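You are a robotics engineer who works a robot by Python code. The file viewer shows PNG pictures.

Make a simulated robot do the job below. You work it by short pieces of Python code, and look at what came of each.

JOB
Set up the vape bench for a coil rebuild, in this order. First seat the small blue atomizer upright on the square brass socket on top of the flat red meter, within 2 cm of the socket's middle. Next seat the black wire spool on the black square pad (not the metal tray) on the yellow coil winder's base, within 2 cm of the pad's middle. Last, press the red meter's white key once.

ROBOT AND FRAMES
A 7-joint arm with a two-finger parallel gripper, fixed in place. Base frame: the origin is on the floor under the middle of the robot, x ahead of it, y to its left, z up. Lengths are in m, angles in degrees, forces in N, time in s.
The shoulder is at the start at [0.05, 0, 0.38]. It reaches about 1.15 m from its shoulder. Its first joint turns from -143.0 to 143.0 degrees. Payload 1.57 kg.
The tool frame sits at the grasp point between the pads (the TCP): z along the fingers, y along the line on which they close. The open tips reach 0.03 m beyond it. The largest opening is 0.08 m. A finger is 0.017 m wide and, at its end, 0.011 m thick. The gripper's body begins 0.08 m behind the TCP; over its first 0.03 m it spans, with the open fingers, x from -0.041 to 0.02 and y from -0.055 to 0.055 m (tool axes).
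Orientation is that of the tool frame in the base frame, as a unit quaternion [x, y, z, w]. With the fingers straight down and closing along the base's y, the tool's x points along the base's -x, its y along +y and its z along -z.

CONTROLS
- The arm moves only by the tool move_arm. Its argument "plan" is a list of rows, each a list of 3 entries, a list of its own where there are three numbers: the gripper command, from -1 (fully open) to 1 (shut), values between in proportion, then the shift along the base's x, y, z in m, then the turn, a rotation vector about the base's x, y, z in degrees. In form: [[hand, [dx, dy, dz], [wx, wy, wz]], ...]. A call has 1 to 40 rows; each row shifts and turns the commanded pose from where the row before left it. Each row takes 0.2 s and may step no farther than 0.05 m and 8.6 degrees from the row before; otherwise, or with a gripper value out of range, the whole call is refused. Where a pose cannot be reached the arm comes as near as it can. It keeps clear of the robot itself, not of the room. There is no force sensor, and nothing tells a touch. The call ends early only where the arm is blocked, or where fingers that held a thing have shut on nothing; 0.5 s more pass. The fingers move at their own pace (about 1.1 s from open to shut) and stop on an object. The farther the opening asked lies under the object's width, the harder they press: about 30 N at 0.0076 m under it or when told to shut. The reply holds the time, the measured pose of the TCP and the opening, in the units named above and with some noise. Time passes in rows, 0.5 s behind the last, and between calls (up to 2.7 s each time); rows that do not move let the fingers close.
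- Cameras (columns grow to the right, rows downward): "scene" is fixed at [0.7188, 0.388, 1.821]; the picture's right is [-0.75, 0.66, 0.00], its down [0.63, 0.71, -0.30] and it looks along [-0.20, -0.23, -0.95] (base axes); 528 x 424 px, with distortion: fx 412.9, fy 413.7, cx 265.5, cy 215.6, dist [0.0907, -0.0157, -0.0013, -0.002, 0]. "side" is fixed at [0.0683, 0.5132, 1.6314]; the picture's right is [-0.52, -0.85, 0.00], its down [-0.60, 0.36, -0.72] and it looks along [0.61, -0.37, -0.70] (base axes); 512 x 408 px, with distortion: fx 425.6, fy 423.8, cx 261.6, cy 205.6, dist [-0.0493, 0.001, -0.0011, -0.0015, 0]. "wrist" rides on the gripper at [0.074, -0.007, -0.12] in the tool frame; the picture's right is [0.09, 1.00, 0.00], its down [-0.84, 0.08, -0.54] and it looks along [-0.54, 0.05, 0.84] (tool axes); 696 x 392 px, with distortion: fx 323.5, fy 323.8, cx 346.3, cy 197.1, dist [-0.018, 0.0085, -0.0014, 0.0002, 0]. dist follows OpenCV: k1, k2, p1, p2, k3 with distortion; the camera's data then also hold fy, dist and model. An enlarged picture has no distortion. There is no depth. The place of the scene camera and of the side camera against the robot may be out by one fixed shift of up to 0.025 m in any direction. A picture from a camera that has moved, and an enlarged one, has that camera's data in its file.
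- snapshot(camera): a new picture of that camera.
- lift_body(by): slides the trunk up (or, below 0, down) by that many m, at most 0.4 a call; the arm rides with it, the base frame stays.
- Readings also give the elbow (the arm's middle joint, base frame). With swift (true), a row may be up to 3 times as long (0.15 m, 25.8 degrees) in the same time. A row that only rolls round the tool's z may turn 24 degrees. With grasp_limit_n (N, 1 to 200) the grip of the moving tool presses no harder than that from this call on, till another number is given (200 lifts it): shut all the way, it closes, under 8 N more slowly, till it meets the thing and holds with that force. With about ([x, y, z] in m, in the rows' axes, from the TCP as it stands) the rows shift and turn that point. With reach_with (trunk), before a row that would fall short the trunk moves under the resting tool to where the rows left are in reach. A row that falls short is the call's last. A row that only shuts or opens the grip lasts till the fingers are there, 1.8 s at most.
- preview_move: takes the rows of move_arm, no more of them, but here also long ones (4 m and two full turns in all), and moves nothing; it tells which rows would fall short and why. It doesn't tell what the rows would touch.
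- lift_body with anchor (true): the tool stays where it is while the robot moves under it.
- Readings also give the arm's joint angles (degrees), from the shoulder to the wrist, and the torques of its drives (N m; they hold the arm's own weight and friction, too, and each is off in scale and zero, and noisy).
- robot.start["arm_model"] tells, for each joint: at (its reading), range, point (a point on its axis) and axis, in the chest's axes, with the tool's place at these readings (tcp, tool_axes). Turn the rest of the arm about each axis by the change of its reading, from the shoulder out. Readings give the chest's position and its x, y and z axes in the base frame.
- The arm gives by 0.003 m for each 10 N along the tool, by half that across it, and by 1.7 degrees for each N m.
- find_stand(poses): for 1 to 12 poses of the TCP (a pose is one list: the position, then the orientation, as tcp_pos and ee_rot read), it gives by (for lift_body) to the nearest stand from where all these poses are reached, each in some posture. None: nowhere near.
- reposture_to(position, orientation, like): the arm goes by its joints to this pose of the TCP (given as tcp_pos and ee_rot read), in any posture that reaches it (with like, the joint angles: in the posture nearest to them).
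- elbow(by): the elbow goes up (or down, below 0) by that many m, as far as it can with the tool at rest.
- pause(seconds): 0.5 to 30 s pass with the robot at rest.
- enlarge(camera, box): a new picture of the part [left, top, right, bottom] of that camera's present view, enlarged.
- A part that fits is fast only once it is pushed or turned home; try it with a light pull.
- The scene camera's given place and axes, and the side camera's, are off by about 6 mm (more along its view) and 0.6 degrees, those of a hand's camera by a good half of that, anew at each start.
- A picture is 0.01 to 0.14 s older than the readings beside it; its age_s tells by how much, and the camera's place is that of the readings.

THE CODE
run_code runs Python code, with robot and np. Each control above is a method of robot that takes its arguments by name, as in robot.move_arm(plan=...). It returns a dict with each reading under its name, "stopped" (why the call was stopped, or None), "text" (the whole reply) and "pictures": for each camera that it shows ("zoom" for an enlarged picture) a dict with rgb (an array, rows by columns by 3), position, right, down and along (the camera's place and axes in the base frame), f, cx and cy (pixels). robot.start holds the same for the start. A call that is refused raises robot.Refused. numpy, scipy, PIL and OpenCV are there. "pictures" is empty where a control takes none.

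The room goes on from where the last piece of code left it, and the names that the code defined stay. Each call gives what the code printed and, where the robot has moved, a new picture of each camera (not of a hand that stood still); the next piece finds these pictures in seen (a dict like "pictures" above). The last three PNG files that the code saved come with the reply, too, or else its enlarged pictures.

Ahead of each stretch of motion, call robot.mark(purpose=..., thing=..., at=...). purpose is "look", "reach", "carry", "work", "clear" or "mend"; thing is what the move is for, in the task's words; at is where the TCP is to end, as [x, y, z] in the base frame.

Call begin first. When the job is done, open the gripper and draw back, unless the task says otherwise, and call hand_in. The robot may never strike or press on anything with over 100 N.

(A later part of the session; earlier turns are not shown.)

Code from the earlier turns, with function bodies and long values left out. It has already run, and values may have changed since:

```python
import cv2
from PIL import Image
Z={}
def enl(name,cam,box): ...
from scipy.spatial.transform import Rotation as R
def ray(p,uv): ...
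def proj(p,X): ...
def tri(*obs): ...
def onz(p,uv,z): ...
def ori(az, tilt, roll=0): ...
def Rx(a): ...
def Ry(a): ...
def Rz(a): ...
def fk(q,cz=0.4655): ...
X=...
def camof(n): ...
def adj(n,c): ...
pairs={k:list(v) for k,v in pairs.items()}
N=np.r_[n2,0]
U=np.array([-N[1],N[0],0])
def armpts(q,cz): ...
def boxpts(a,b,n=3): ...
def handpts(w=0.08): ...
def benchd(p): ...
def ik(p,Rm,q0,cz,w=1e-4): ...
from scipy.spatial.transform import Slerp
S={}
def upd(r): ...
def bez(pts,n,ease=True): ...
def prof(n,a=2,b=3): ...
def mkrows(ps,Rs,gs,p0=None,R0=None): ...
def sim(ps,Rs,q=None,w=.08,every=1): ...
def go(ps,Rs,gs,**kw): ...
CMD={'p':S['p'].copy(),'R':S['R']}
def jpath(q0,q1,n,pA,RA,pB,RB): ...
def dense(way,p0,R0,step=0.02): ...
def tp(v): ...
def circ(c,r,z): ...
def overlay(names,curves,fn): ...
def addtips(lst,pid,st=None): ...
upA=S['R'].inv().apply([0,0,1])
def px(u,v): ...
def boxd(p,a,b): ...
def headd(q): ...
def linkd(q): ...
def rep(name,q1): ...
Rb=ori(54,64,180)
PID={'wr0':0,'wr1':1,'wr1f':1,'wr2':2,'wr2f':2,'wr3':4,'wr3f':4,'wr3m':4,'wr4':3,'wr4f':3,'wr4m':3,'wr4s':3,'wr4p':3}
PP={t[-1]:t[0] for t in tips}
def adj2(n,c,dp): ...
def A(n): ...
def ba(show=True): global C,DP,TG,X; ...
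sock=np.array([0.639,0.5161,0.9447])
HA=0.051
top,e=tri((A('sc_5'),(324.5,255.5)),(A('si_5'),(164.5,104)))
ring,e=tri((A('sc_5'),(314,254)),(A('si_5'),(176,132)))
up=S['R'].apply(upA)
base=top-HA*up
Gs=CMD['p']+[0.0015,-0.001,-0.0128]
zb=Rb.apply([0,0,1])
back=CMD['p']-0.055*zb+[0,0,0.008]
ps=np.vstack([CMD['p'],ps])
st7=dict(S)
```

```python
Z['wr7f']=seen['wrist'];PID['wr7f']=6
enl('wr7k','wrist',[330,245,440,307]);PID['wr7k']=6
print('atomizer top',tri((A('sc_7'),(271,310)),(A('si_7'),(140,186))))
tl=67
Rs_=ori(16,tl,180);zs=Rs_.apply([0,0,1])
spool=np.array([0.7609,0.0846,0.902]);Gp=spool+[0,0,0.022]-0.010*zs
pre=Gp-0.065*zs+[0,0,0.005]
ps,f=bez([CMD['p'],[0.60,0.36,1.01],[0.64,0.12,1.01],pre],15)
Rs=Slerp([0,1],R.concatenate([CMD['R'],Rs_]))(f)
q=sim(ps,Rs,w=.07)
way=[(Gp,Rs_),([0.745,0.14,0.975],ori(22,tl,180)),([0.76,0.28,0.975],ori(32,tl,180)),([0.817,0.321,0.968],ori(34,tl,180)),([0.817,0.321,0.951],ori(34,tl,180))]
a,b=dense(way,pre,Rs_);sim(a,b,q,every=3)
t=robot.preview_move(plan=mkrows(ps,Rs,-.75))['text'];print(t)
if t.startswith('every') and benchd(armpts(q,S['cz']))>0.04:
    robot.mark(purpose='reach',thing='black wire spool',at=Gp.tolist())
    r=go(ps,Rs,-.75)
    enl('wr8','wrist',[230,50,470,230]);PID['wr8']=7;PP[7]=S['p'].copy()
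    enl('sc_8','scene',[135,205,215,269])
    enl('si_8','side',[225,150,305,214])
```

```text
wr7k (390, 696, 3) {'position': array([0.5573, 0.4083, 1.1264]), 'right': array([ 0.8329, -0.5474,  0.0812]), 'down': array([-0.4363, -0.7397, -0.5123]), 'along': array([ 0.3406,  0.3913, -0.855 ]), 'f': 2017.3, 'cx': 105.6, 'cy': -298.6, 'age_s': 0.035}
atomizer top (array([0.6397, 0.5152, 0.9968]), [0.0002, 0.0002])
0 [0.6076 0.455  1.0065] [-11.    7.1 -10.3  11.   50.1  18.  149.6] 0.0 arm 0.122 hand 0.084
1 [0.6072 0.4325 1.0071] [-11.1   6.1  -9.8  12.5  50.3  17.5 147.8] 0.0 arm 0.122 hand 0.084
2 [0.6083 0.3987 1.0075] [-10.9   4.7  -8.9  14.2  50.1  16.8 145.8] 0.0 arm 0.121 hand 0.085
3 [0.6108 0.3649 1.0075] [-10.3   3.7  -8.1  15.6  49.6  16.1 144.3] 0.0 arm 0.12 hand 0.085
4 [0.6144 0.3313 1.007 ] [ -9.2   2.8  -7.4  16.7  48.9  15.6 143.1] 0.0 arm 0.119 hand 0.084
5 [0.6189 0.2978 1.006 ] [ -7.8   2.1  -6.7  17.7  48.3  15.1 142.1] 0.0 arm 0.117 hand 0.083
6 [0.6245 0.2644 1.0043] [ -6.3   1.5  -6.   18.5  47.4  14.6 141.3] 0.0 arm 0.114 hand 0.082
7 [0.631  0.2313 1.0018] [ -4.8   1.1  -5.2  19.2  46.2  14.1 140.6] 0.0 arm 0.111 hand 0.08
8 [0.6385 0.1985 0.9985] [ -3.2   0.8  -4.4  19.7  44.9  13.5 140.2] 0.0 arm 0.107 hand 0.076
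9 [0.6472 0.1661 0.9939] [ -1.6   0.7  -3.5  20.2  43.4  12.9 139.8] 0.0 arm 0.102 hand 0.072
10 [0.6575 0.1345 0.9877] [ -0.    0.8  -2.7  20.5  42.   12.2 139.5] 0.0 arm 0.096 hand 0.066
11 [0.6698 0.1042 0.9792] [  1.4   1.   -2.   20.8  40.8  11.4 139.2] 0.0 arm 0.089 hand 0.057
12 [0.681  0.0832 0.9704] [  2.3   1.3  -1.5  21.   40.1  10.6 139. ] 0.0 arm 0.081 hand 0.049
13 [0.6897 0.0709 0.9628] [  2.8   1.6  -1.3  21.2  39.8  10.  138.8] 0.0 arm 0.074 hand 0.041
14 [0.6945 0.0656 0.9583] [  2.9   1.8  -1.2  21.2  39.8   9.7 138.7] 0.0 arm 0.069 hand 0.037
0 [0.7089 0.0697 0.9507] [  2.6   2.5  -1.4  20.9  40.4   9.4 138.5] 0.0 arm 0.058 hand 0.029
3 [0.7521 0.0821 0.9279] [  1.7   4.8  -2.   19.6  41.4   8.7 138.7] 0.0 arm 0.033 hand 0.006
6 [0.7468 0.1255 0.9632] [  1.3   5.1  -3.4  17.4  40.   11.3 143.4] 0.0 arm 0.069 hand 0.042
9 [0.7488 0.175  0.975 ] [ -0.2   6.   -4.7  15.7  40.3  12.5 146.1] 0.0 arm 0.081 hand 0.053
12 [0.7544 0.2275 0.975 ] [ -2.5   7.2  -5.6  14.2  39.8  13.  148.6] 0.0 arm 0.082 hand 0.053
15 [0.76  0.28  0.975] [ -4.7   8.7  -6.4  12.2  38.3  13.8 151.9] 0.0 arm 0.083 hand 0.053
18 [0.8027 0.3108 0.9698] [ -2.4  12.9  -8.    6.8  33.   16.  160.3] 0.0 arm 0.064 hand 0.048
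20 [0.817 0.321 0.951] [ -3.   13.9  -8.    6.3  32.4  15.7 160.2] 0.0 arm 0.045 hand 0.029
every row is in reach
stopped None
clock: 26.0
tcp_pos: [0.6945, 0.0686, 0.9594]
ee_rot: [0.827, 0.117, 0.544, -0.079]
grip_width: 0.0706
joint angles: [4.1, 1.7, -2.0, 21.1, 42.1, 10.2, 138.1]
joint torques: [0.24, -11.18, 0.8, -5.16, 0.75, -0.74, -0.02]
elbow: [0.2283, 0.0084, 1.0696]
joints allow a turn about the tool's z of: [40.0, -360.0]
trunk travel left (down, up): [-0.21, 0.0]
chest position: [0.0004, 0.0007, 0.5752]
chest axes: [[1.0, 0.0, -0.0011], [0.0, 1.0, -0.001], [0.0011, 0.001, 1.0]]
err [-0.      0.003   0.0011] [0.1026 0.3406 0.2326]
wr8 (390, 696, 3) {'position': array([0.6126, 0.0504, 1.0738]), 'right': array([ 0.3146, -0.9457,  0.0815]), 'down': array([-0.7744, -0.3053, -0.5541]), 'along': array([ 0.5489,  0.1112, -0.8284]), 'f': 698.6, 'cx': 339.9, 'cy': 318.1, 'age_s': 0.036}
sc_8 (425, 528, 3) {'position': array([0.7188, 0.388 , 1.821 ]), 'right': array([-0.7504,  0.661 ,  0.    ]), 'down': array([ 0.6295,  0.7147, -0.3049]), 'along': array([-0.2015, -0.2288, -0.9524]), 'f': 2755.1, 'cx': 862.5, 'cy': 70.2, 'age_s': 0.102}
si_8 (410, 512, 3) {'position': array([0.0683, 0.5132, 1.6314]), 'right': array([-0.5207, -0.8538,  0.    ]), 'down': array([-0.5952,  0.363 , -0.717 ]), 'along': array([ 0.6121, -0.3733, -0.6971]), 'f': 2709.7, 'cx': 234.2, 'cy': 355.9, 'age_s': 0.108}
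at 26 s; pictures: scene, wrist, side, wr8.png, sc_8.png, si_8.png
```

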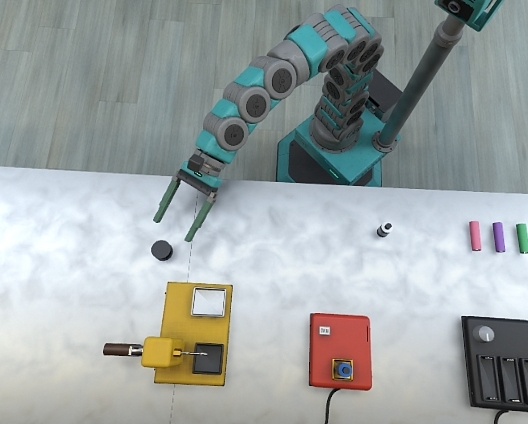

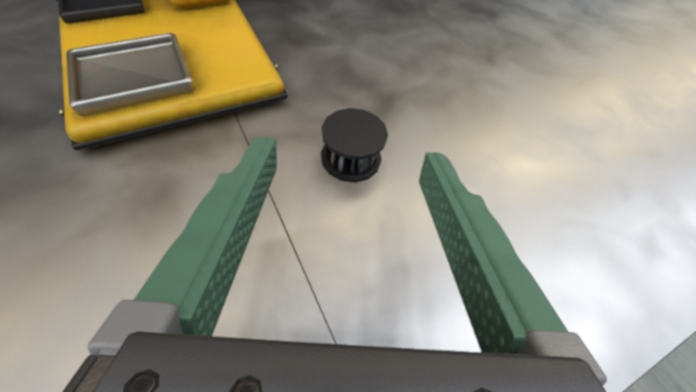

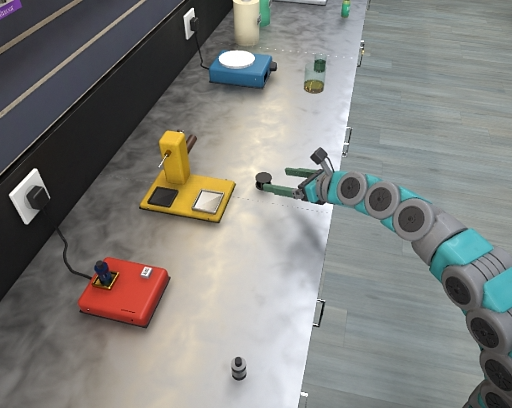

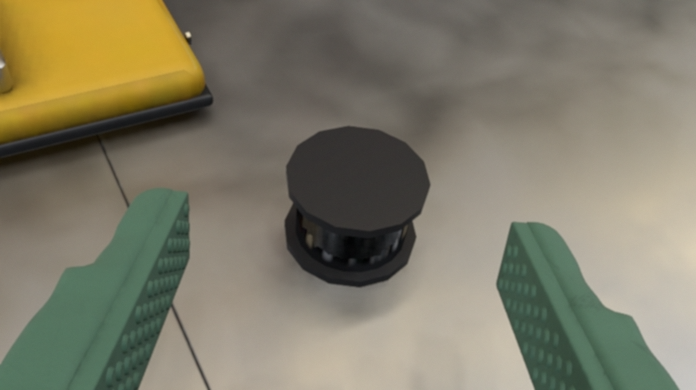

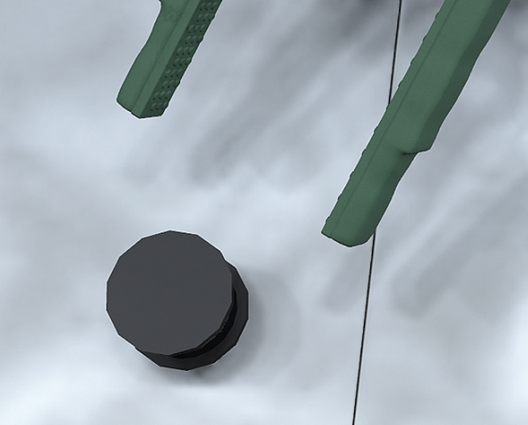

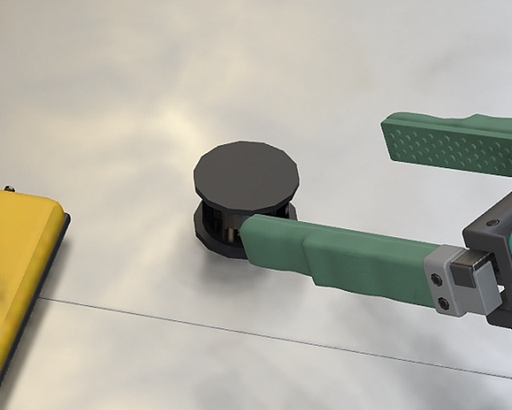

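```python
Z['wr8f']=seen['wrist'];PID['wr8f']=7
addtips([(1,-1,'wr8',(187,194)),(1,1,'wr8',(513,223)),(-1,1,'wr8',(497,284)),(1,1,'sc_8',(139,117)),(-1,1,'sc_8',(161,114)),(1,-1,'sc_8',(322,233)),(1,1,'si_8',(381,123)),(-1,1,'si_8',(391,160))],7)
addtips([(1,-1,'wr7',(187,215)),(1,1,'wr7',(512,245)),(1,1,'sc_7',(147,220)),(1,-1,'sc_7',(379,193)),(1,1,'si_7',(262,101)),(-1,1,'si_7',(290,131))],6,st7)
pairs['spooltop']+=[('wr8',(358,171)),('sc_8',(170,293)),('si_8',(246.5,175.5))]
pairs['screwW']+=[('wr8',(187,37))];pairs['screwW2']+=[('wr8f',(60.5,112.5))]
pairs['key']+=[('wr7f',(382,271.5))]
pairs['seated']=[('sc_7',(271,310)),('si_7',(140,186)),('wr7',(360,148))]
s=ba()
c=X['spooltop']
overlay(['wr8','sc_8','si_spool'],[circ(c,.021,c[2]),circ(c,.021,0.901)],'o.png')
print(c-S['p']-DP[7,:3])
```

```text
c/sig [ 0.5 -0.  -0.5  0.1  0.6  0.3 -0.3 -0.1  0.3  0.4 -0.3  0.  -1.2  0.4 -1.2 -1.  -0.2  1.3  0.   0.2 -1.1] w 0.046108928135145784 tip [0.0082 0.0012 0.0271] rms 0.7293229693325091 max 5.260037330917427
[[-0.0008 -0.0024 -0.0009  0.0102  0.0344 -0.0485]
 [-0.0009 -0.0001  0.0001 -0.1216 -0.052  -0.2749]
 [-0.0008  0.0001  0.0013 -0.1001 -0.0334 -0.0681]
 [-0.0007  0.002  -0.0019 -0.0596  0.1618  0.4179]
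 [ 0.0005  0.0005 -0.0002 -0.0001 -0.1173  0.228 ]
 [ 0.     -0.     -0.      0.     -0.     -0.    ]
 [-0.002   0.0017 -0.0003 -0.0875 -0.0733  0.1576]
 [ 0.0004 -0.      0.0002  0.1096 -0.1395 -0.1133]]
atomtop [0.3887 0.2893 0.9533] [[1.4, -0.2], [-0.0, 0.6], [1.0, 0.1], [1.0, 0.6], [0.2, 0.3], [0.2, 0.0]]
greytop [0.3616 0.3767 0.9537] [[1.5, -0.7], [-0.8, -0.7], [0.1, 0.3], [0.4, 0.3], [0.1, 0.1]]
key [0.6153 0.4416 0.9498] [[-0.1, -0.3], [0.5, 0.4], [-0.2, -0.3], [-0.1, 0.2], [0.3, 0.4], [-0.3, -0.4], [0.3, -0.0]]
socket [0.6393 0.5163 0.9478] [[-0.4, -0.6], [-0.7, 0.1]]
spooltop [0.7613 0.0839 0.9265] [[-0.8, -0.3], [0.0, 0.1], [-1.1, 0.4], [-0.9, -0.5], [-0.1, -0.2]]
pad [0.8251 0.3265 0.9245] [[0.1, 0.1], [0.2, -0.0]]
tray [0.7541 0.2416 0.9283] [[-0.2, -0.4], [-0.4, 0.1]]
mandtip [0.8098 0.3266 1.0277] [[-0.4, -0.7], [-0.9, 0.3]]
mandroot [0.8434 0.294  1.0264] [[-0.2, -0.4], [-0.6, 0.2]]
slit1 [0.5435 0.4921 0.9412] [[-0.8, 0.1], [-0.2, -0.6], [0.1, -0.0], [-1.3, 0.8], [-0.7, -1.2], [-0.3, 0.8]]
slit2 [0.5643 0.5135 0.9405] [[-0.3, 0.3], [0.3, 0.3], [-0.1, 0.1], [-0.1, -0.3], [0.3, -0.1]]
screwW [0.8123 0.1629 0.9158] [[0.0, 0.3], [0.7, 1.0], [0.1, -0.3]]
screwW2 [0.7108 0.263  0.917 ] [[1.5, -0.5], [-0.3, -0.5], [0.5, -0.2]]
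screwW3 [0.8166 0.3693 0.9153] [[0.2, 0.3], [0.2, 0.5], [0.4, 0.0]]
screwM1 [0.54   0.502  0.9277] [[-0.2, -0.4], [-0.4, 0.1]]
screwM2 [0.6031 0.5659 0.928 ] [[-0.1, -0.1], [-0.1, 0.0]]
held [0.5514 0.4068 1.0255] [[0.3, 0.3], [-0.9, -2.2], [-0.4, 0.5]]
seated [0.64   0.5151 0.9974] [[0.6, 0.4], [0.2, -0.4], [0.0, 0.2]]
[ 0.0663  0.0154 -0.033 ]
at 26 s; pictures: o.png
```

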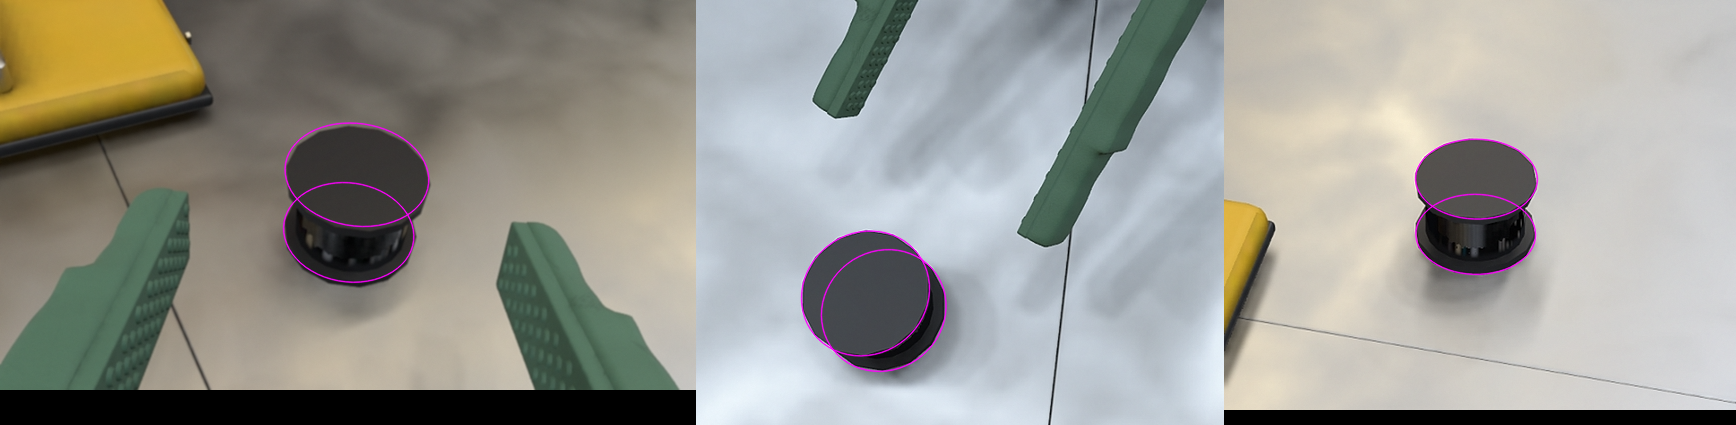

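```python
spool=np.array([0.7607,0.0839,0.901]);Gp=spool+[0,0,0.0215]-0.012*zs
robot.mark(purpose='reach',thing='black wire spool',at=Gp.tolist())
ps,f=bez([CMD['p'],Gp-[0,0.001,0.001]],6)
r=go(ps,[Rs_]*6,-0.75)
print(S['R'].inv().apply(spool+[0,0,.0215]-S['p']),benchd(armpts(S['q'],S['cz'])))
if r['stopped'] is None and np.linalg.norm(S['p']-Gp)<0.003:
    r=go(np.array([CMD['p']]),[Rs_],1,grasp_limit_n=15)
enl('wr9','wrist',[230,100,470,280]);PID['wr9']=8;PP[8]=S['p'].copy();st9=dict(S)
enl('sc_9','scene',[135,205,215,269])
enl('si_9','side',[225,150,305,214])
```

```text
stopped None
clock: 28.0
tcp_pos: [0.7496, 0.0814, 0.9264]
ee_rot: [0.827, 0.117, 0.544, -0.079]
grip_width: 0.0706
joint angles: [2.5, 4.6, -2.3, 19.7, 43.0, 9.0, 137.6]
joint torques: [0.49, -14.19, 1.13, -5.68, 0.59, -0.73, -0.08]
elbow: [0.2852, 0.01, 1.0497]
joints allow a turn about the tool's z of: [40.0, -360.0]
trunk travel left (down, up): [-0.21, 0.0]
chest position: [0.0007, 0.0007, 0.5751]
chest axes: [[1.0, 0.0, -0.0016], [0.0, 1.0, -0.0011], [0.0016, 0.0011, 1.0]]
err [-0.0005  0.0015  0.0002] [0.1026 0.3406 0.2326]
[0.0009 0.0007 0.012 ] 0.033542212497920776
stopped None
clock: 30.0
tcp_pos: [0.7492, 0.0811, 0.9268]
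ee_rot: [0.827, 0.117, 0.544, -0.079]
grip_width: 0.0406
joint angles: [2.4, 4.6, -2.3, 19.7, 43.0, 8.9, 137.6]
joint torques: [-0.04, -12.38, 0.99, -3.89, 0.56, -0.66, -0.05]
elbow: [0.2852, 0.01, 1.0497]
joints allow a turn about the tool's z of: [40.0, -360.0]
trunk travel left (down, up): [-0.21, 0.0]
chest position: [0.0006, 0.0007, 0.5752]
chest axes: [[1.0, 0.0, -0.0014], [0.0, 1.0, -0.0011], [0.0014, 0.0011, 1.0]]
err [-0.0009  0.0012  0.0006] [0.1026 0.3406 0.2326]
wr9 (390, 696, 3) {'position': array([0.6688, 0.0624, 1.0415]), 'right': array([ 0.3116, -0.9467,  0.081 ]), 'down': array([-0.7748, -0.3024, -0.5551]), 'along': array([ 0.55  ,  0.1103, -0.8279]), 'f': 698.2, 'cx': 339.9, 'cy': 209.7, 'age_s': 0.054}
sc_9 (425, 528, 3) {'position': array([0.7188, 0.388 , 1.821 ]), 'right': array([-0.7504,  0.661 ,  0.    ]), 'down': array([ 0.6295,  0.7147, -0.3049]), 'along': array([-0.2015, -0.2288, -0.9524]), 'f': 2755.1, 'cx': 862.5, 'cy': 70.2, 'age_s': 0.087}
si_9 (410, 512, 3) {'position': array([0.0683, 0.5132, 1.6314]), 'right': array([-0.5207, -0.8538,  0.    ]), 'down': array([-0.5952,  0.363 , -0.717 ]), 'along': array([ 0.6121, -0.3733, -0.6971]), 'f': 2709.7, 'cx': 234.2, 'cy': 355.9, 'age_s': 0.093}
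at 30 s; pictures: scene, wrist, side, wr9.png, sc_9.png, si_9.png
```

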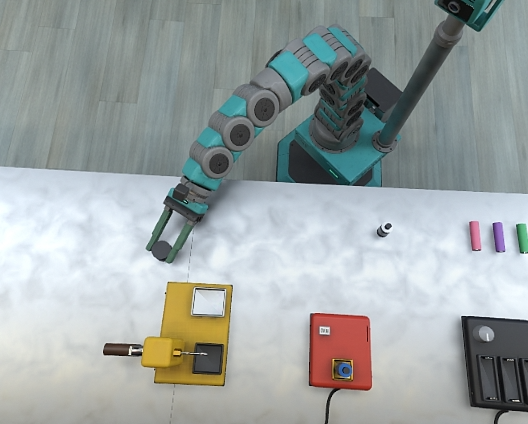

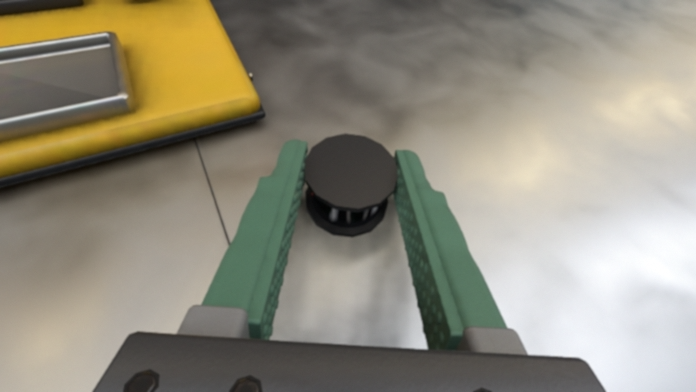

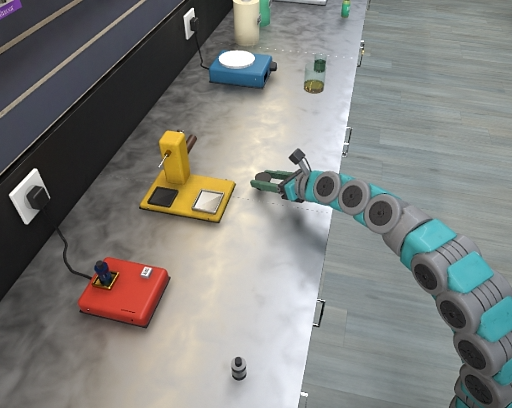

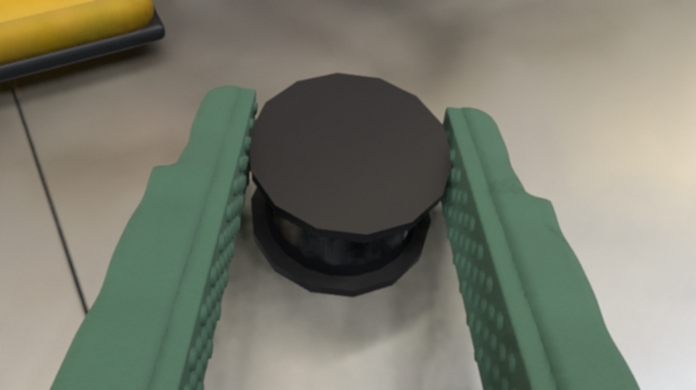

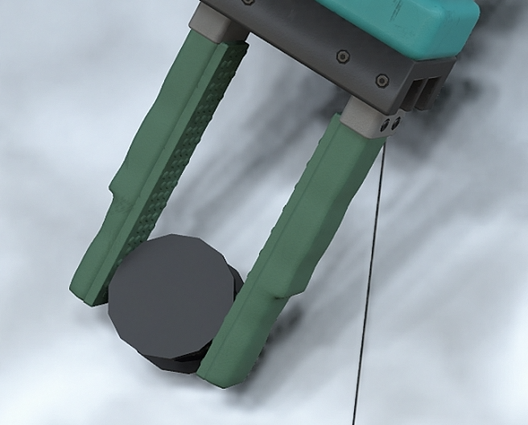

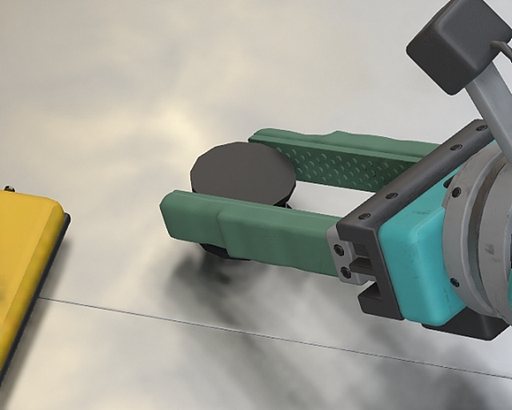

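```python
def nu(p):p=np.array(p);return np.stack([p@N,p@U,p[...,2]],-1)
print('tower top',[nu(tri((A('sc_wind'),a),(A('si_wind'),b))[0]) for a,b in [((252,232),(220,86)),((247,333),(150,73)),((163,227),(243,46))]])
print('tower base',[nu(onz(A('si_wind'),uv,0.921)) for uv in [(243,246),(178,234),(267,208)]],[nu(onz(A('sc_wind'),uv,0.921)) for uv in [(306,240),(300,318)]])
pc=[tri((A('sc_wind'),a),(A('si_wind'),b))[0] for a,b in [((346,250),(221,264)),((447,256),(189,322)),((439,360),(104,306)),((338,354),(140,252))]]
print('pad corners',nu(pc));pad=np.mean(pc,0);print(pad,nu(pad),'mandrel',nu(X['mandtip']),nu(X['mandroot']),'tray',nu(X['tray']))
sp0=onz(A('sc_9'),(172,296.5),0.9265)-[0,0,0.0255];offS=S['R'].inv().apply(sp0-S['p']);print(sp0,offS)
Rp=ori(35,67,180);padf=np.array([pad[0],pad[1],0.923]);Gd=padf-Rp.apply(offS);print(Gd)
hov=Gd+[0,0,0.015]
ps,f=bez([CMD['p'],CMD['p']+[-0.005,0,0.075],[0.715,0.21,0.985],hov-0.045*N+[0,0,0.014],hov],16)
Rs=Slerp([0,1],R.concatenate([CMD['R'],Rp]))(np.minimum(1,f*1.1))
q=sim(ps,Rs,w=.042)
for p,Rm in zip(ps,Rs):
    hp=nu(p+Rm.apply(handpts(.042)));print(nu(p+Rm.apply(offS)),'hand min u beyond n .765',hp[hp[:,0]>.765,1].min() if (hp[:,0]>.765).any() else None,'mandrel',round(np.hypot(hp[:,0]-nu(X['mandtip'])[0],hp[:,2]-1.027).min(),3))
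print(robot.preview_move(plan=mkrows(ps,Rs,1))['text'])
```

```text
tower top [array([ 0.7733, -0.4229,  1.047 ]), array([ 0.8175, -0.4204,  1.0503]), array([ 0.7736, -0.4657,  1.0467])]
tower base [array([ 0.7744, -0.4214,  0.921 ]), array([ 0.8195, -0.4228,  0.921 ]), array([ 0.772 , -0.4606,  0.921 ])] [array([ 0.7748, -0.4201,  0.921 ]), array([ 0.8161, -0.4193,  0.921 ])]
pad corners [[ 0.7792 -0.3963  0.9267]
 [ 0.7793 -0.3403  0.9286]
 [ 0.8337 -0.3403  0.9304]
 [ 0.8335 -0.3957  0.9263]]
[0.8243 0.3263 0.928 ] [ 0.8064 -0.3681  0.928 ] mandrel [ 0.7967 -0.3575  1.0277] [ 0.7964 -0.4043  1.0264] tray [ 0.6968 -0.3763  0.9283]
[0.7614 0.0856 0.901 ] [-0.0186 -0.0009  0.0221]
[0.814  0.3181 0.9487]
0 [0.7495 0.0803 0.9332] [  2.7   4.7  -2.3  19.4  42.8   9.2 137.6] 0.0 arm 0.039 hand 0.012
1 [0.7478 0.0844 0.9466] [  3.3   4.7  -2.6  18.7  42.1  10.2 139. ] 0.0 arm 0.052 hand 0.025
2 [0.7447 0.0979 0.9625] [  3.9   4.8  -3.3  17.8  42.1  11.4 140.8] 0.0 arm 0.068 hand 0.041
3 [0.7425 0.1165 0.9723] [  3.3   4.9  -3.8  17.1  41.8  12.  142.5] 0.0 arm 0.078 hand 0.051
4 [0.7417 0.137  0.9779] [  2.5   5.2  -4.3  16.5  41.5  12.4 143.8] 0.0 arm 0.084 hand 0.056
5 [0.7425 0.158  0.9809] [  1.5   5.5  -4.7  16.   41.4  12.8 145. ] 0.0 arm 0.087 hand 0.059
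6 [0.7449 0.1791 0.9821] [  0.5   6.   -5.1  15.4  41.2  13.  146.1] 0.0 arm 0.089 hand 0.061
7 [0.749  0.1999 0.9821] [ -0.4   6.5  -5.4  14.7  41.   13.3 147.1] 0.0 arm 0.089 hand 0.061
8 [0.7546 0.2204 0.9812] [ -1.2   7.2  -5.7  13.8  40.6  13.5 148.3] 0.0 arm 0.088 hand 0.06
9 [0.762  0.2403 0.9795] [ -2.    8.1  -6.   12.8  40.   13.9 149.5] 0.0 arm 0.087 hand 0.058
10 [0.7709 0.2594 0.9772] [ -2.    9.1  -6.5  11.6  39.8  14.4 150.8] 0.0 arm 0.085 hand 0.056
11 [0.7815 0.2776 0.9744] [ -1.8  10.3  -7.1  10.2  39.2  14.9 152.3] 0.0 arm 0.082 hand 0.053
12 [0.7936 0.2947 0.9709] [ -1.5  11.7  -7.5   8.3  38.1  15.7 154.3] 0.0 arm 0.08 hand 0.049
13 [0.8036 0.3068 0.9678] [ -1.3  12.9  -8.    6.8  36.1  16.3 157.2] 0.0 arm 0.064 hand 0.046
14 [0.8105 0.3144 0.9652] [ -1.2  13.8  -8.3   5.7  34.2  16.7 159.6] 0.0 arm 0.052 hand 0.044
15 [0.814  0.3181 0.9637] [ -1.6  14.2  -8.2   5.2  33.   16.8 160.6] 0.0 arm 0.046 hand 0.042
[ 0.5891 -0.4904  0.9075] hand min u beyond n .765 None mandrel 0.201
[ 0.5909 -0.4862  0.9209] hand min u beyond n .765 None mandrel 0.194
[ 0.5987 -0.4742  0.9367] hand min u beyond n .765 None mandrel 0.18
[ 0.6107 -0.4594  0.9466] hand min u beyond n .765 None mandrel 0.166
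[ 0.625  -0.4443  0.9522] hand min u beyond n .765 None mandrel 0.151
[ 0.6409 -0.43    0.9552] hand min u beyond n .765 None mandrel 0.136
[ 0.6579 -0.4168  0.9564] hand min u beyond n .765 None mandrel 0.121
[ 0.6758 -0.4049  0.9564] hand min u beyond n .765 None mandrel 0.105
[ 0.6946 -0.3945  0.9554] hand min u beyond n .765 None mandrel 0.09
[ 0.7141 -0.3856  0.9538] hand min u beyond n .765 None mandrel 0.076
[ 0.7341 -0.3785  0.9515] hand min u beyond n .765 None mandrel 0.065
[ 0.7546 -0.3732  0.9486] hand min u beyond n .765 -0.4048324830935632 mandrel 0.059
[ 0.7754 -0.3697  0.9452] hand min u beyond n .765 -0.40741002075327093 mandrel 0.054
[ 0.791  -0.3684  0.942 ] hand min u beyond n .765 -0.4060814911361126 mandrel 0.052
[ 0.8013 -0.3682  0.9395] hand min u beyond n .765 -0.4058136087208096 mandrel 0.049
[ 0.8064 -0.3681  0.938 ] hand min u beyond n .765 -0.4057901703631072 mandrel 0.048
every row is in reach
at 30 s; pictures: scene, wrist, side
```

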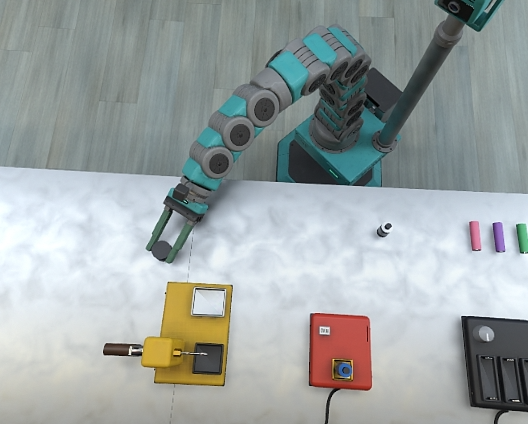

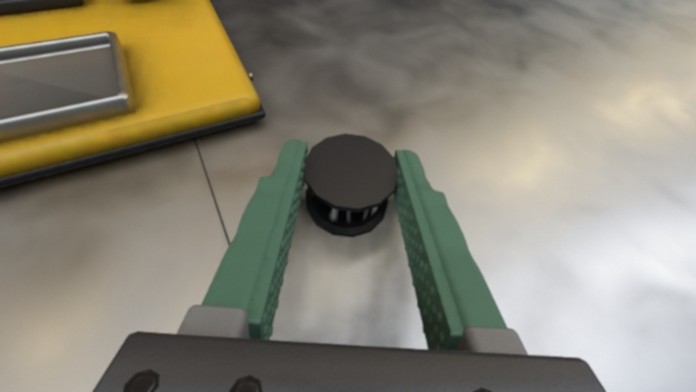

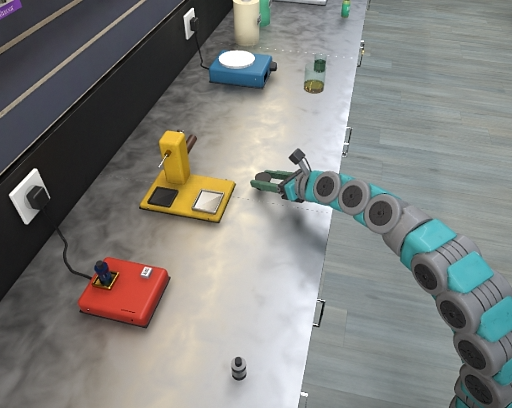

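```python
hov=Gd+[0,0,0.015]+0.001*U
ps,f=bez([CMD['p'],CMD['p']+[-0.005,0,0.075],[0.708,0.217,0.985],hov-0.045*N+0.007*U+[0,0,0.014],hov],16)
Rs=Slerp([0,1],R.concatenate([CMD['R'],Rp]))(np.minimum(1,f*1.1))
robot.mark(purpose='carry',thing='black wire spool',at=Gd.tolist())
r=go(ps,Rs,1);print('arm clearance',benchd(armpts(S['q'],S['cz'])))
enl('wr10','wrist',[230,100,470,280]);PID['wr10']=9;PP[9]=S['p'].copy();st10=dict(S)
enl('sc_10','scene',[170,328,245,388])
enl('si_10','side',[125,155,205,219])
```

```text
stopped None
clock: 34.4
tcp_pos: [0.8133, 0.3213, 0.9647]
ee_rot: [0.795, 0.251, 0.526, -0.169]
grip_width: 0.0406
joint angles: [2.8, 14.3, -10.5, 4.4, 35.5, 17.3, 162.3]
joint torques: [0.59, -18.06, 4.52, -6.01, 0.63, -1.06, -0.08]
elbow: [0.4083, 0.1001, 0.9855]
joints allow a turn about the tool's z of: [10.0, -350.0]
trunk travel left (down, up): [-0.21, 0.0]
chest position: [0.0003, 0.0007, 0.5748]
chest axes: [[1.0, 0.0, -0.0025], [0.0, 1.0, -0.0019], [0.0025, 0.0019, 1.0]]
err [-0.      0.0025  0.001 ] [0.2555 0.1005 0.2209]
arm clearance 0.042641685262854924
wr10 (390, 696, 3) {'position': array([0.7423, 0.2781, 1.0798]), 'right': array([ 0.6048, -0.7922,  0.0813]), 'down': array([-0.631 , -0.5391, -0.5579]), 'along': array([ 0.4857,  0.2861, -0.826 ]), 'f': 698.2, 'cx': 339.9, 'cy': 209.7, 'age_s': 0.056}
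sc_10 (425, 528, 3) {'position': array([0.7188, 0.388 , 1.821 ]), 'right': array([-0.7504,  0.661 ,  0.    ]), 'down': array([ 0.6295,  0.7147, -0.3049]), 'along': array([-0.2015, -0.2288, -0.9524]), 'f': 2934.0, 'cx': 670.3, 'cy': -785.2, 'age_s': 0.089}
si_10 (410, 512, 3) {'position': array([0.0683, 0.5132, 1.6314]), 'right': array([-0.5207, -0.8538,  0.    ]), 'down': array([-0.5952,  0.363 , -0.717 ]), 'along': array([ 0.6121, -0.3733, -0.6971]), 'f': 2699.0, 'cx': 870.3, 'cy': 323.5, 'age_s': 0.095}
at 34 s; pictures: scene, wrist, side, wr10.png, sc_10.png, si_10.png
```

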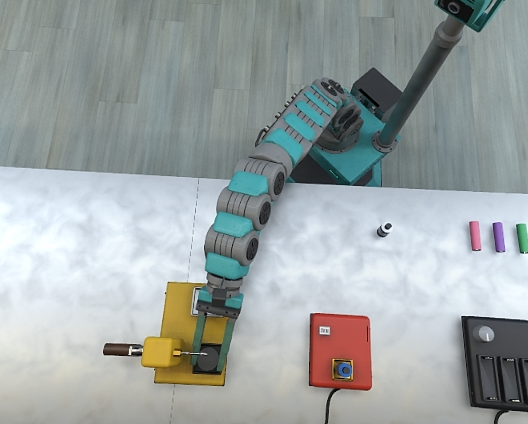

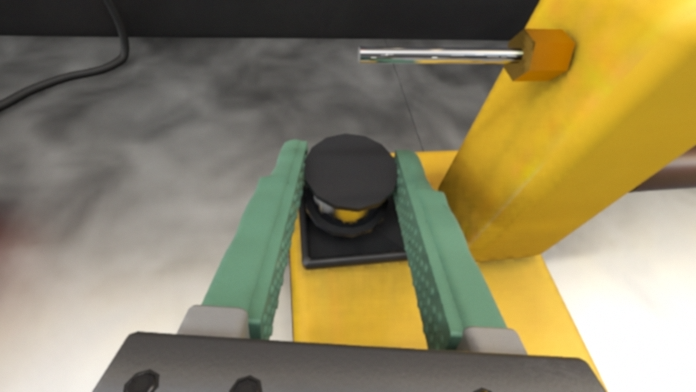

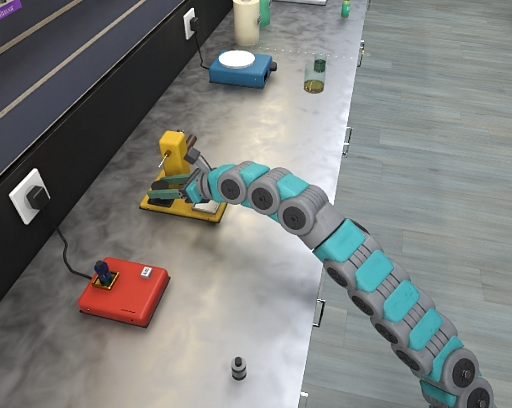

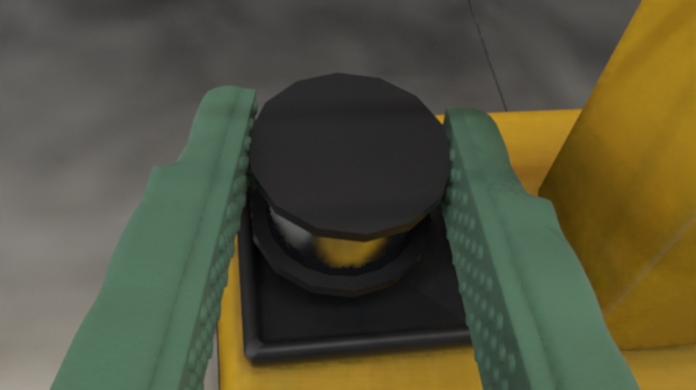

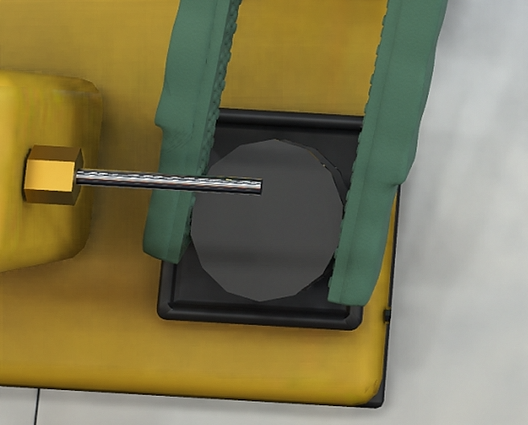

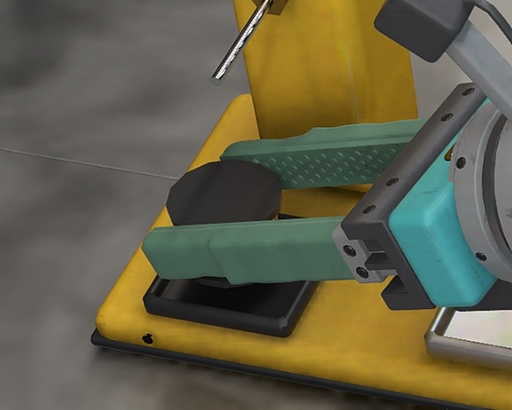

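```python
top,e=tri((A('sc_10'),(268,220)),(A('si_10'),(225,195.5)));print(top,e,nu(top),nu(pad))
print('corners',nu(tri((A('sc_10'),(354,322)),(A('si_10'),(150,297)))[0]),nu(tri((A('wr10'),(253,347)),(A('si_10'),(285,323)),(A('sc_wind'),(445,257)))[0]))
for z in (0.922,0.924,0.926,0.928):
    out=[]
    for n,l in [('sc_wind',[(355,65),(420,133)]),('si_wind',[(300,324),(375,290)])]:
        out.append([round(float((onz(A(n),uv,z)-X['tray'])@(N-U)/1.414),4) for uv in l])
    print(z,out)
def sq(c,h,z):return np.array([np.r_[c[:2],z]+h*(a*N+b*U) for a,b in [(1,1),(1,-1),(-1,-1),(-1,1),(1,1)]])
overlay(['sc_10','si_10'],[circ(top,.021,top[2]),circ(top,.021,top[2]-.0255),sq(pad,.027,.9285)],'o.png')
def crop(n,box,k,g=.5):
    im=Z[n]['rgb'][box[1]:box[3],box[0]:box[2]];im=(255*(im/255.)**g).astype(np.uint8);im=cv2.resize(im,None,fx=k,fy=k,interpolation=cv2.INTER_CUBIC)
    for z,col in [(.922,(255,0,0)),(.926,(0,255,0))]:
        for t in (-.018,-.009,0,.009,.018):
            uv=(proj(A(n),np.r_[pad[:2],z]+t*(N+U))[0]-box[:2]+.5)*k-.5;cv2.circle(im,tuple(int(round(x)) for x in uv),1,col,-1)
    return im
Image.fromarray(np.hstack([crop('sc_wind',[325,240,455,370],4),crop('si_wind',[95,225,235,355],4),crop('wr4p',[330,70,696,330],2)])).save('p.png')
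```

```text
[0.8208 0.3295 0.9654] [0.0004, 0.0004] [ 0.8063 -0.3634  0.9654] [ 0.8064 -0.3681  0.928 ]
corners [ 0.8335 -0.3418  0.9283] [ 0.7807 -0.3422  0.9263]
0.922 [[0.0036, 0.0009], [0.002, 0.0045]]
0.924 [[0.0035, 0.0009], [0.0001, 0.0026]]
0.926 [[0.0035, 0.0008], [-0.0019, 0.0006]]
0.928 [[0.0034, 0.0008], [-0.0038, -0.0013]]
at 34 s; pictures: o.png, p.png
```

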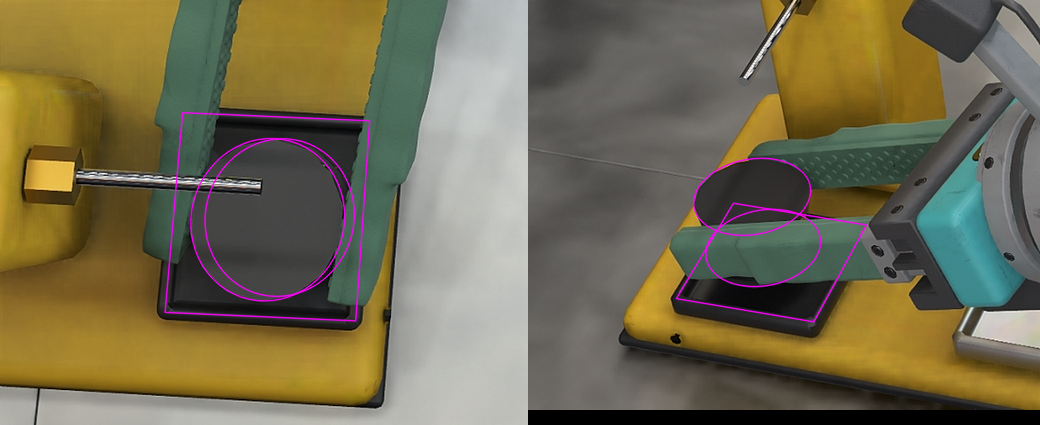

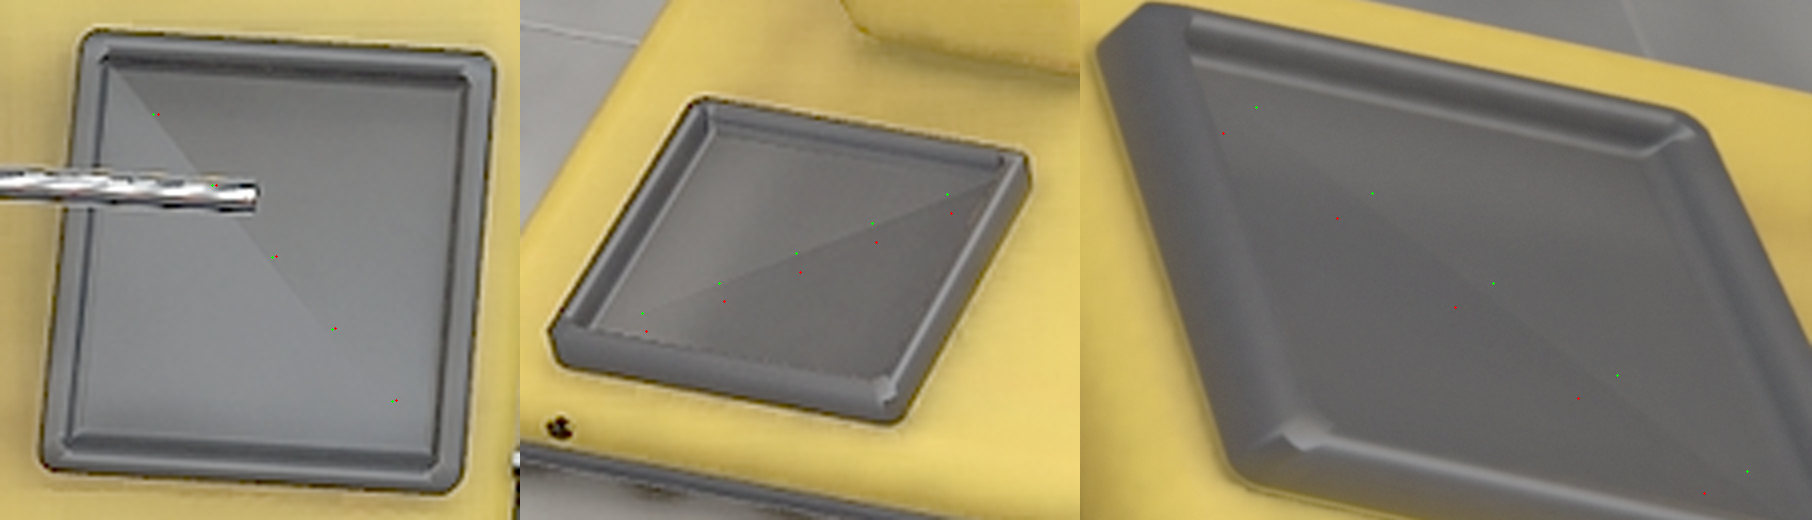

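```python
dxy=-0.0042*U+0.0003*N
Gd=CMD['p']+dxy+[0,0,-0.0155]
robot.mark(purpose='carry',thing='black wire spool',at=Gd.tolist())
ps,f=bez([CMD['p'],CMD['p']+dxy+[0,0,-0.002],CMD['p']+dxy+[0,0,-0.006],Gd],5)
r=go(ps,[Rp]*5,1);print('arm clearance',benchd(armpts(S['q'],S['cz'])))
enl('wr11','wrist',[230,100,470,280])
enl('sc_11','scene',[170,328,245,388])
enl('si_11','side',[125,155,205,219])
overlay(['sc_11','si_11'],[circ(pad,.021,.925+.0255)],'o.png')
```

```text
stopped None
clock: 35.8
tcp_pos: [0.8155, 0.3157, 0.951]
ee_rot: [0.794, 0.252, 0.526, -0.169]
grip_width: 0.0406
joint angles: [2.8, 13.6, -10.6, 6.0, 38.8, 16.0, 158.4]
joint torques: [0.3, -12.44, 2.64, 0.97, 0.42, 1.16, -0.02]
elbow: [0.4067, 0.098, 0.9878]
joints allow a turn about the tool's z of: [10.0, -350.0]
trunk travel left (down, up): [-0.21, 0.0]
chest position: [0.0002, 0.0006, 0.5749]
chest axes: [[1.0, 0.0, -0.0022], [0.0, 1.0, -0.0018], [0.0022, 0.0018, 1.0]]
err [-0.001  -0.0004  0.0028] [0.2143 0.0212 0.3409]
arm clearance 0.046604240773823656
wr11 (390, 696, 3) {'position': array([0.7438, 0.2742, 1.0659]), 'right': array([ 0.6024, -0.7941,  0.081 ]), 'down': array([-0.6317, -0.5364, -0.5597]), 'along': array([ 0.4879,  0.286 , -0.8248]), 'f': 698.2, 'cx': 339.9, 'cy': 209.7, 'age_s': 0.04}
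sc_11 (425, 528, 3) {'position': array([0.7188, 0.388 , 1.821 ]), 'right': array([-0.7504,  0.661 ,  0.    ]), 'down': array([ 0.6295,  0.7147, -0.3049]), 'along': array([-0.2015, -0.2288, -0.9524]), 'f': 2934.0, 'cx': 670.3, 'cy': -785.2, 'age_s': 0.106}
si_11 (410, 512, 3) {'position': array([0.0683, 0.5132, 1.6314]), 'right': array([-0.5207, -0.8538,  0.    ]), 'down': array([-0.5952,  0.363 , -0.717 ]), 'along': array([ 0.6121, -0.3733, -0.6971]), 'f': 2699.0, 'cx': 870.3, 'cy': 323.5, 'age_s': 0.112}
at 36 s; pictures: scene, wrist, side, sc_11.png, si_11.png, o.png
```

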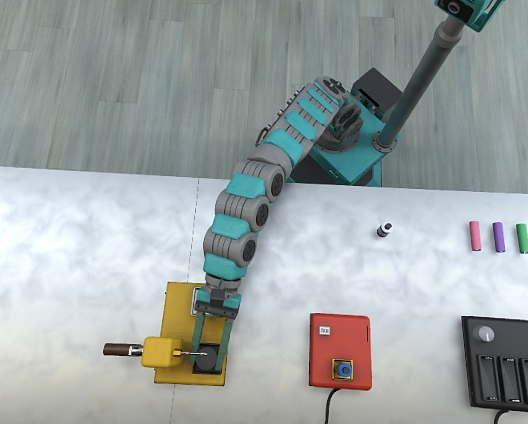

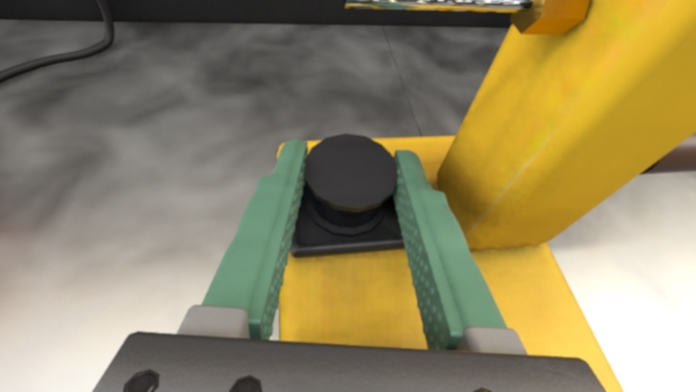

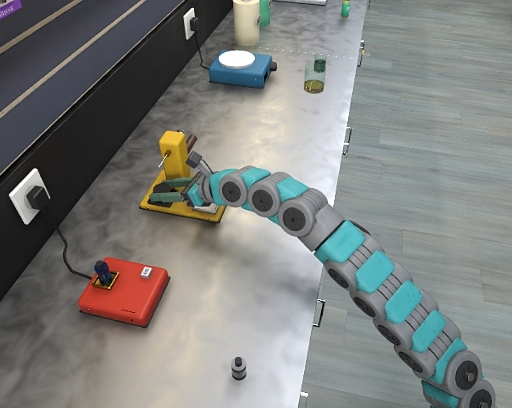

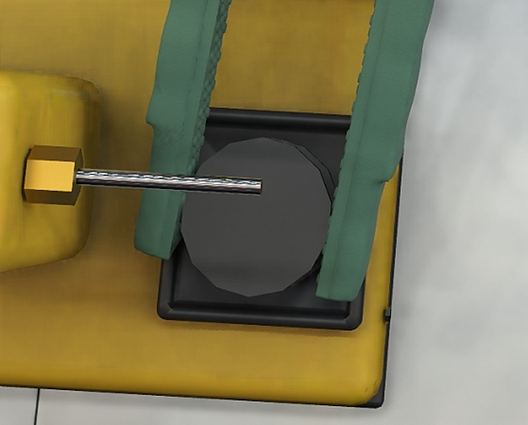

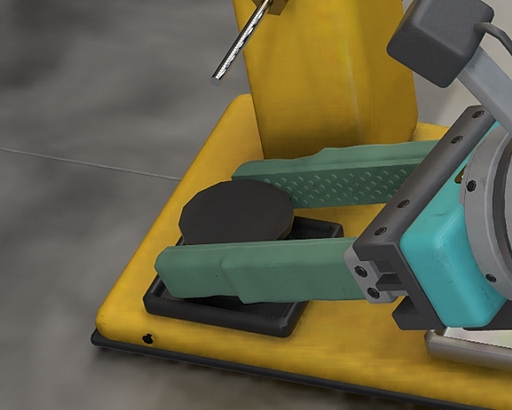

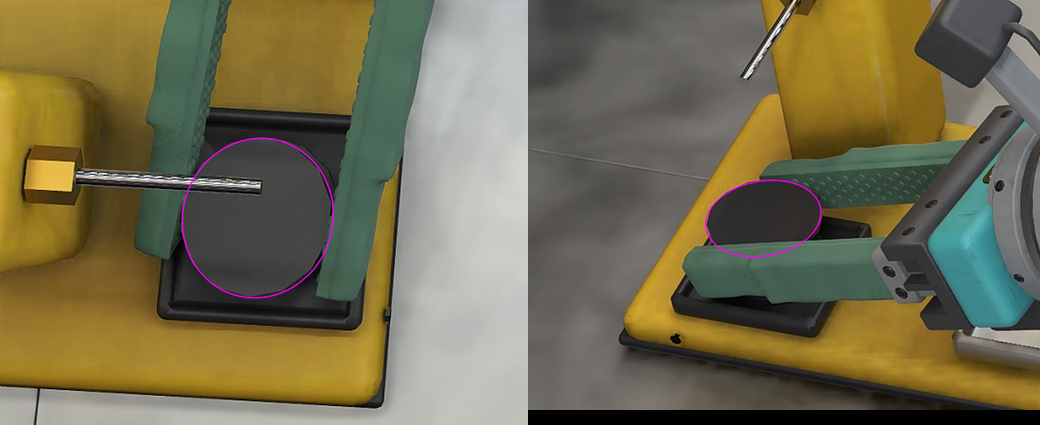

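```python
zp=Rp.apply([0,0,1]);back=CMD['p']-0.065*zp+[0,0,0.014]
robot.mark(purpose='clear',thing='black wire spool',at=back.tolist())
ps,f=bez([CMD['p'],back],5)
ps=np.vstack([CMD['p'],ps])
r=go(ps,[Rp]*6,-0.29)
enl('wr12','wrist',[230,40,470,220])
enl('sc_12','scene',[170,328,245,388])
enl('si_12','side',[125,155,205,219])
Rk=ori(50,50,180);key=X['key'].copy();edge=np.array([-0.008,0,0.0265])
Gk=key-Rk.apply(edge)-[-0.0013,0.002,-0.001];hov=Gk+[0,0,0.018];print(Gk)
ps,f=bez([CMD['p'],CMD['p']-0.02*N+0.06*U+[0,0,0.015],hov-0.04*U-0.005*N+[0,0,0.022],hov],11)
Rs=Slerp([0,1],R.concatenate([CMD['R'],Rk]))(f)
q=sim(ps,Rs,w=.05)
print([nu(p+Rm.apply(edge)).round(3).tolist() for p,Rm in zip(ps,Rs)])
print(robot.preview_move(plan=mkrows(ps,Rs,1)+[[1,[0,0,-.025],[0,0,0]]])['text'])
```

```text
stopped None
clock: 37.9
tcp_pos: [0.7659, 0.2817, 0.9874]
ee_rot: [0.795, 0.252, 0.525, -0.169]
grip_width: 0.0518
joint angles: [1.2, 9.7, -8.3, 9.9, 44.4, 16.0, 150.4]
joint torques: [1.03, -15.3, 3.85, -3.92, 0.67, -0.95, -0.02]
elbow: [0.3483, 0.0827, 1.0309]
joints allow a turn about the tool's z of: [20.0, -350.0]
trunk travel left (down, up): [-0.21, 0.0]
chest position: [-0.0, 0.0006, 0.5748]
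chest axes: [[1.0, 0.0, -0.0019], [0.0, 1.0, -0.0017], [0.0019, 0.0017, 1.0]]
err [-0.0016 -0.0001 -0.0002] [0.1665 0.1727 0.3311]
wr12 (390, 696, 3) {'position': array([0.6951, 0.2408, 1.1026]), 'right': array([ 0.6046, -0.7923,  0.0817]), 'down': array([-0.6308, -0.5389, -0.5583]), 'along': array([ 0.4863,  0.286 , -0.8256]), 'f': 698.2, 'cx': 340.0, 'cy': 339.8, 'age_s': 0.041}
sc_12 (425, 528, 3) {'position': array([0.7188, 0.388 , 1.821 ]), 'right': array([-0.7504,  0.661 ,  0.    ]), 'down': array([ 0.6295,  0.7147, -0.3049]), 'along': array([-0.2015, -0.2288, -0.9524]), 'f': 2934.0, 'cx': 670.3, 'cy': -785.2, 'age_s': 0.073}
si_12 (410, 512, 3) {'position': array([0.0683, 0.5132, 1.6314]), 'right': array([-0.5207, -0.8538,  0.    ]), 'down': array([-0.5952,  0.363 , -0.717 ]), 'along': array([ 0.6121, -0.3733, -0.6971]), 'f': 2699.0, 'cx': 870.3, 'cy': 323.5, 'age_s': 0.079}
[0.6068 0.428  0.974 ]
0 [0.76   0.2856 0.9896] [  0.9   9.7  -8.3   9.8  43.4  16.4 151.3] 0.0 arm 0.099 hand 0.068
1 [0.7454 0.2944 0.993 ] [  0.4   9.3  -8.4   9.7  42.8  17.2 152.1] 0.0 arm 0.107 hand 0.07
2 [0.7246 0.3095 0.9972] [  0.3   9.   -8.9   9.3  42.5  18.5 153.7] 0.0 arm 0.117 hand 0.074
3 [0.7047 0.326  1.0005] [  0.2   8.8  -9.5   8.7  42.2  19.8 155.6] 0.0 arm 0.127 hand 0.076
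4 [0.6855 0.3434 1.0028] [ -0.    8.8 -10.1   7.9  41.8  21.2 157.7] 0.0 arm 0.129 hand 0.078
5 [0.6669 0.3616 1.0041] [ -0.3   8.9 -10.6   7.   41.3  22.5 160.1] 0.0 arm 0.128 hand 0.078
6 [0.6488 0.3804 1.004 ] [ -0.8   9.3 -11.1   5.8  40.8  24.  162.6] 0.0 arm 0.125 hand 0.078
7 [0.6312 0.3995 1.0021] [ -2.4   9.7 -11.2   4.8  39.3  25.3 164.9] 0.0 arm 0.12 hand 0.075
8 [0.6186 0.4139 0.9987] [ -3.   10.1 -11.6   4.   38.9  26.2 166.7] 0.0 arm 0.114 hand 0.071
9 [0.6106 0.4234 0.9947] [ -3.4  10.4 -11.9   3.5  38.8  26.7 167.6] 0.0 arm 0.109 hand 0.067
10 [0.6068 0.428  0.992 ] [ -3.9  10.4 -11.9   3.5  38.6  26.9 167.8] 0.0 arm 0.108 hand 0.064
[[0.753, -0.354, 0.972], [0.749, -0.337, 0.975], [0.745, -0.311, 0.978], [0.743, -0.284, 0.981], [0.741, -0.258, 0.982], [0.741, -0.231, 0.983], [0.741, -0.205, 0.982], [0.742, -0.178, 0.98], [0.743, -0.158, 0.976], [0.744, -0.146, 0.972], [0.744, -0.14, 0.969]]
every row is in reach
at 38 s; pictures: scene, wrist, side, wr12.png, sc_12.png, si_12.png
```

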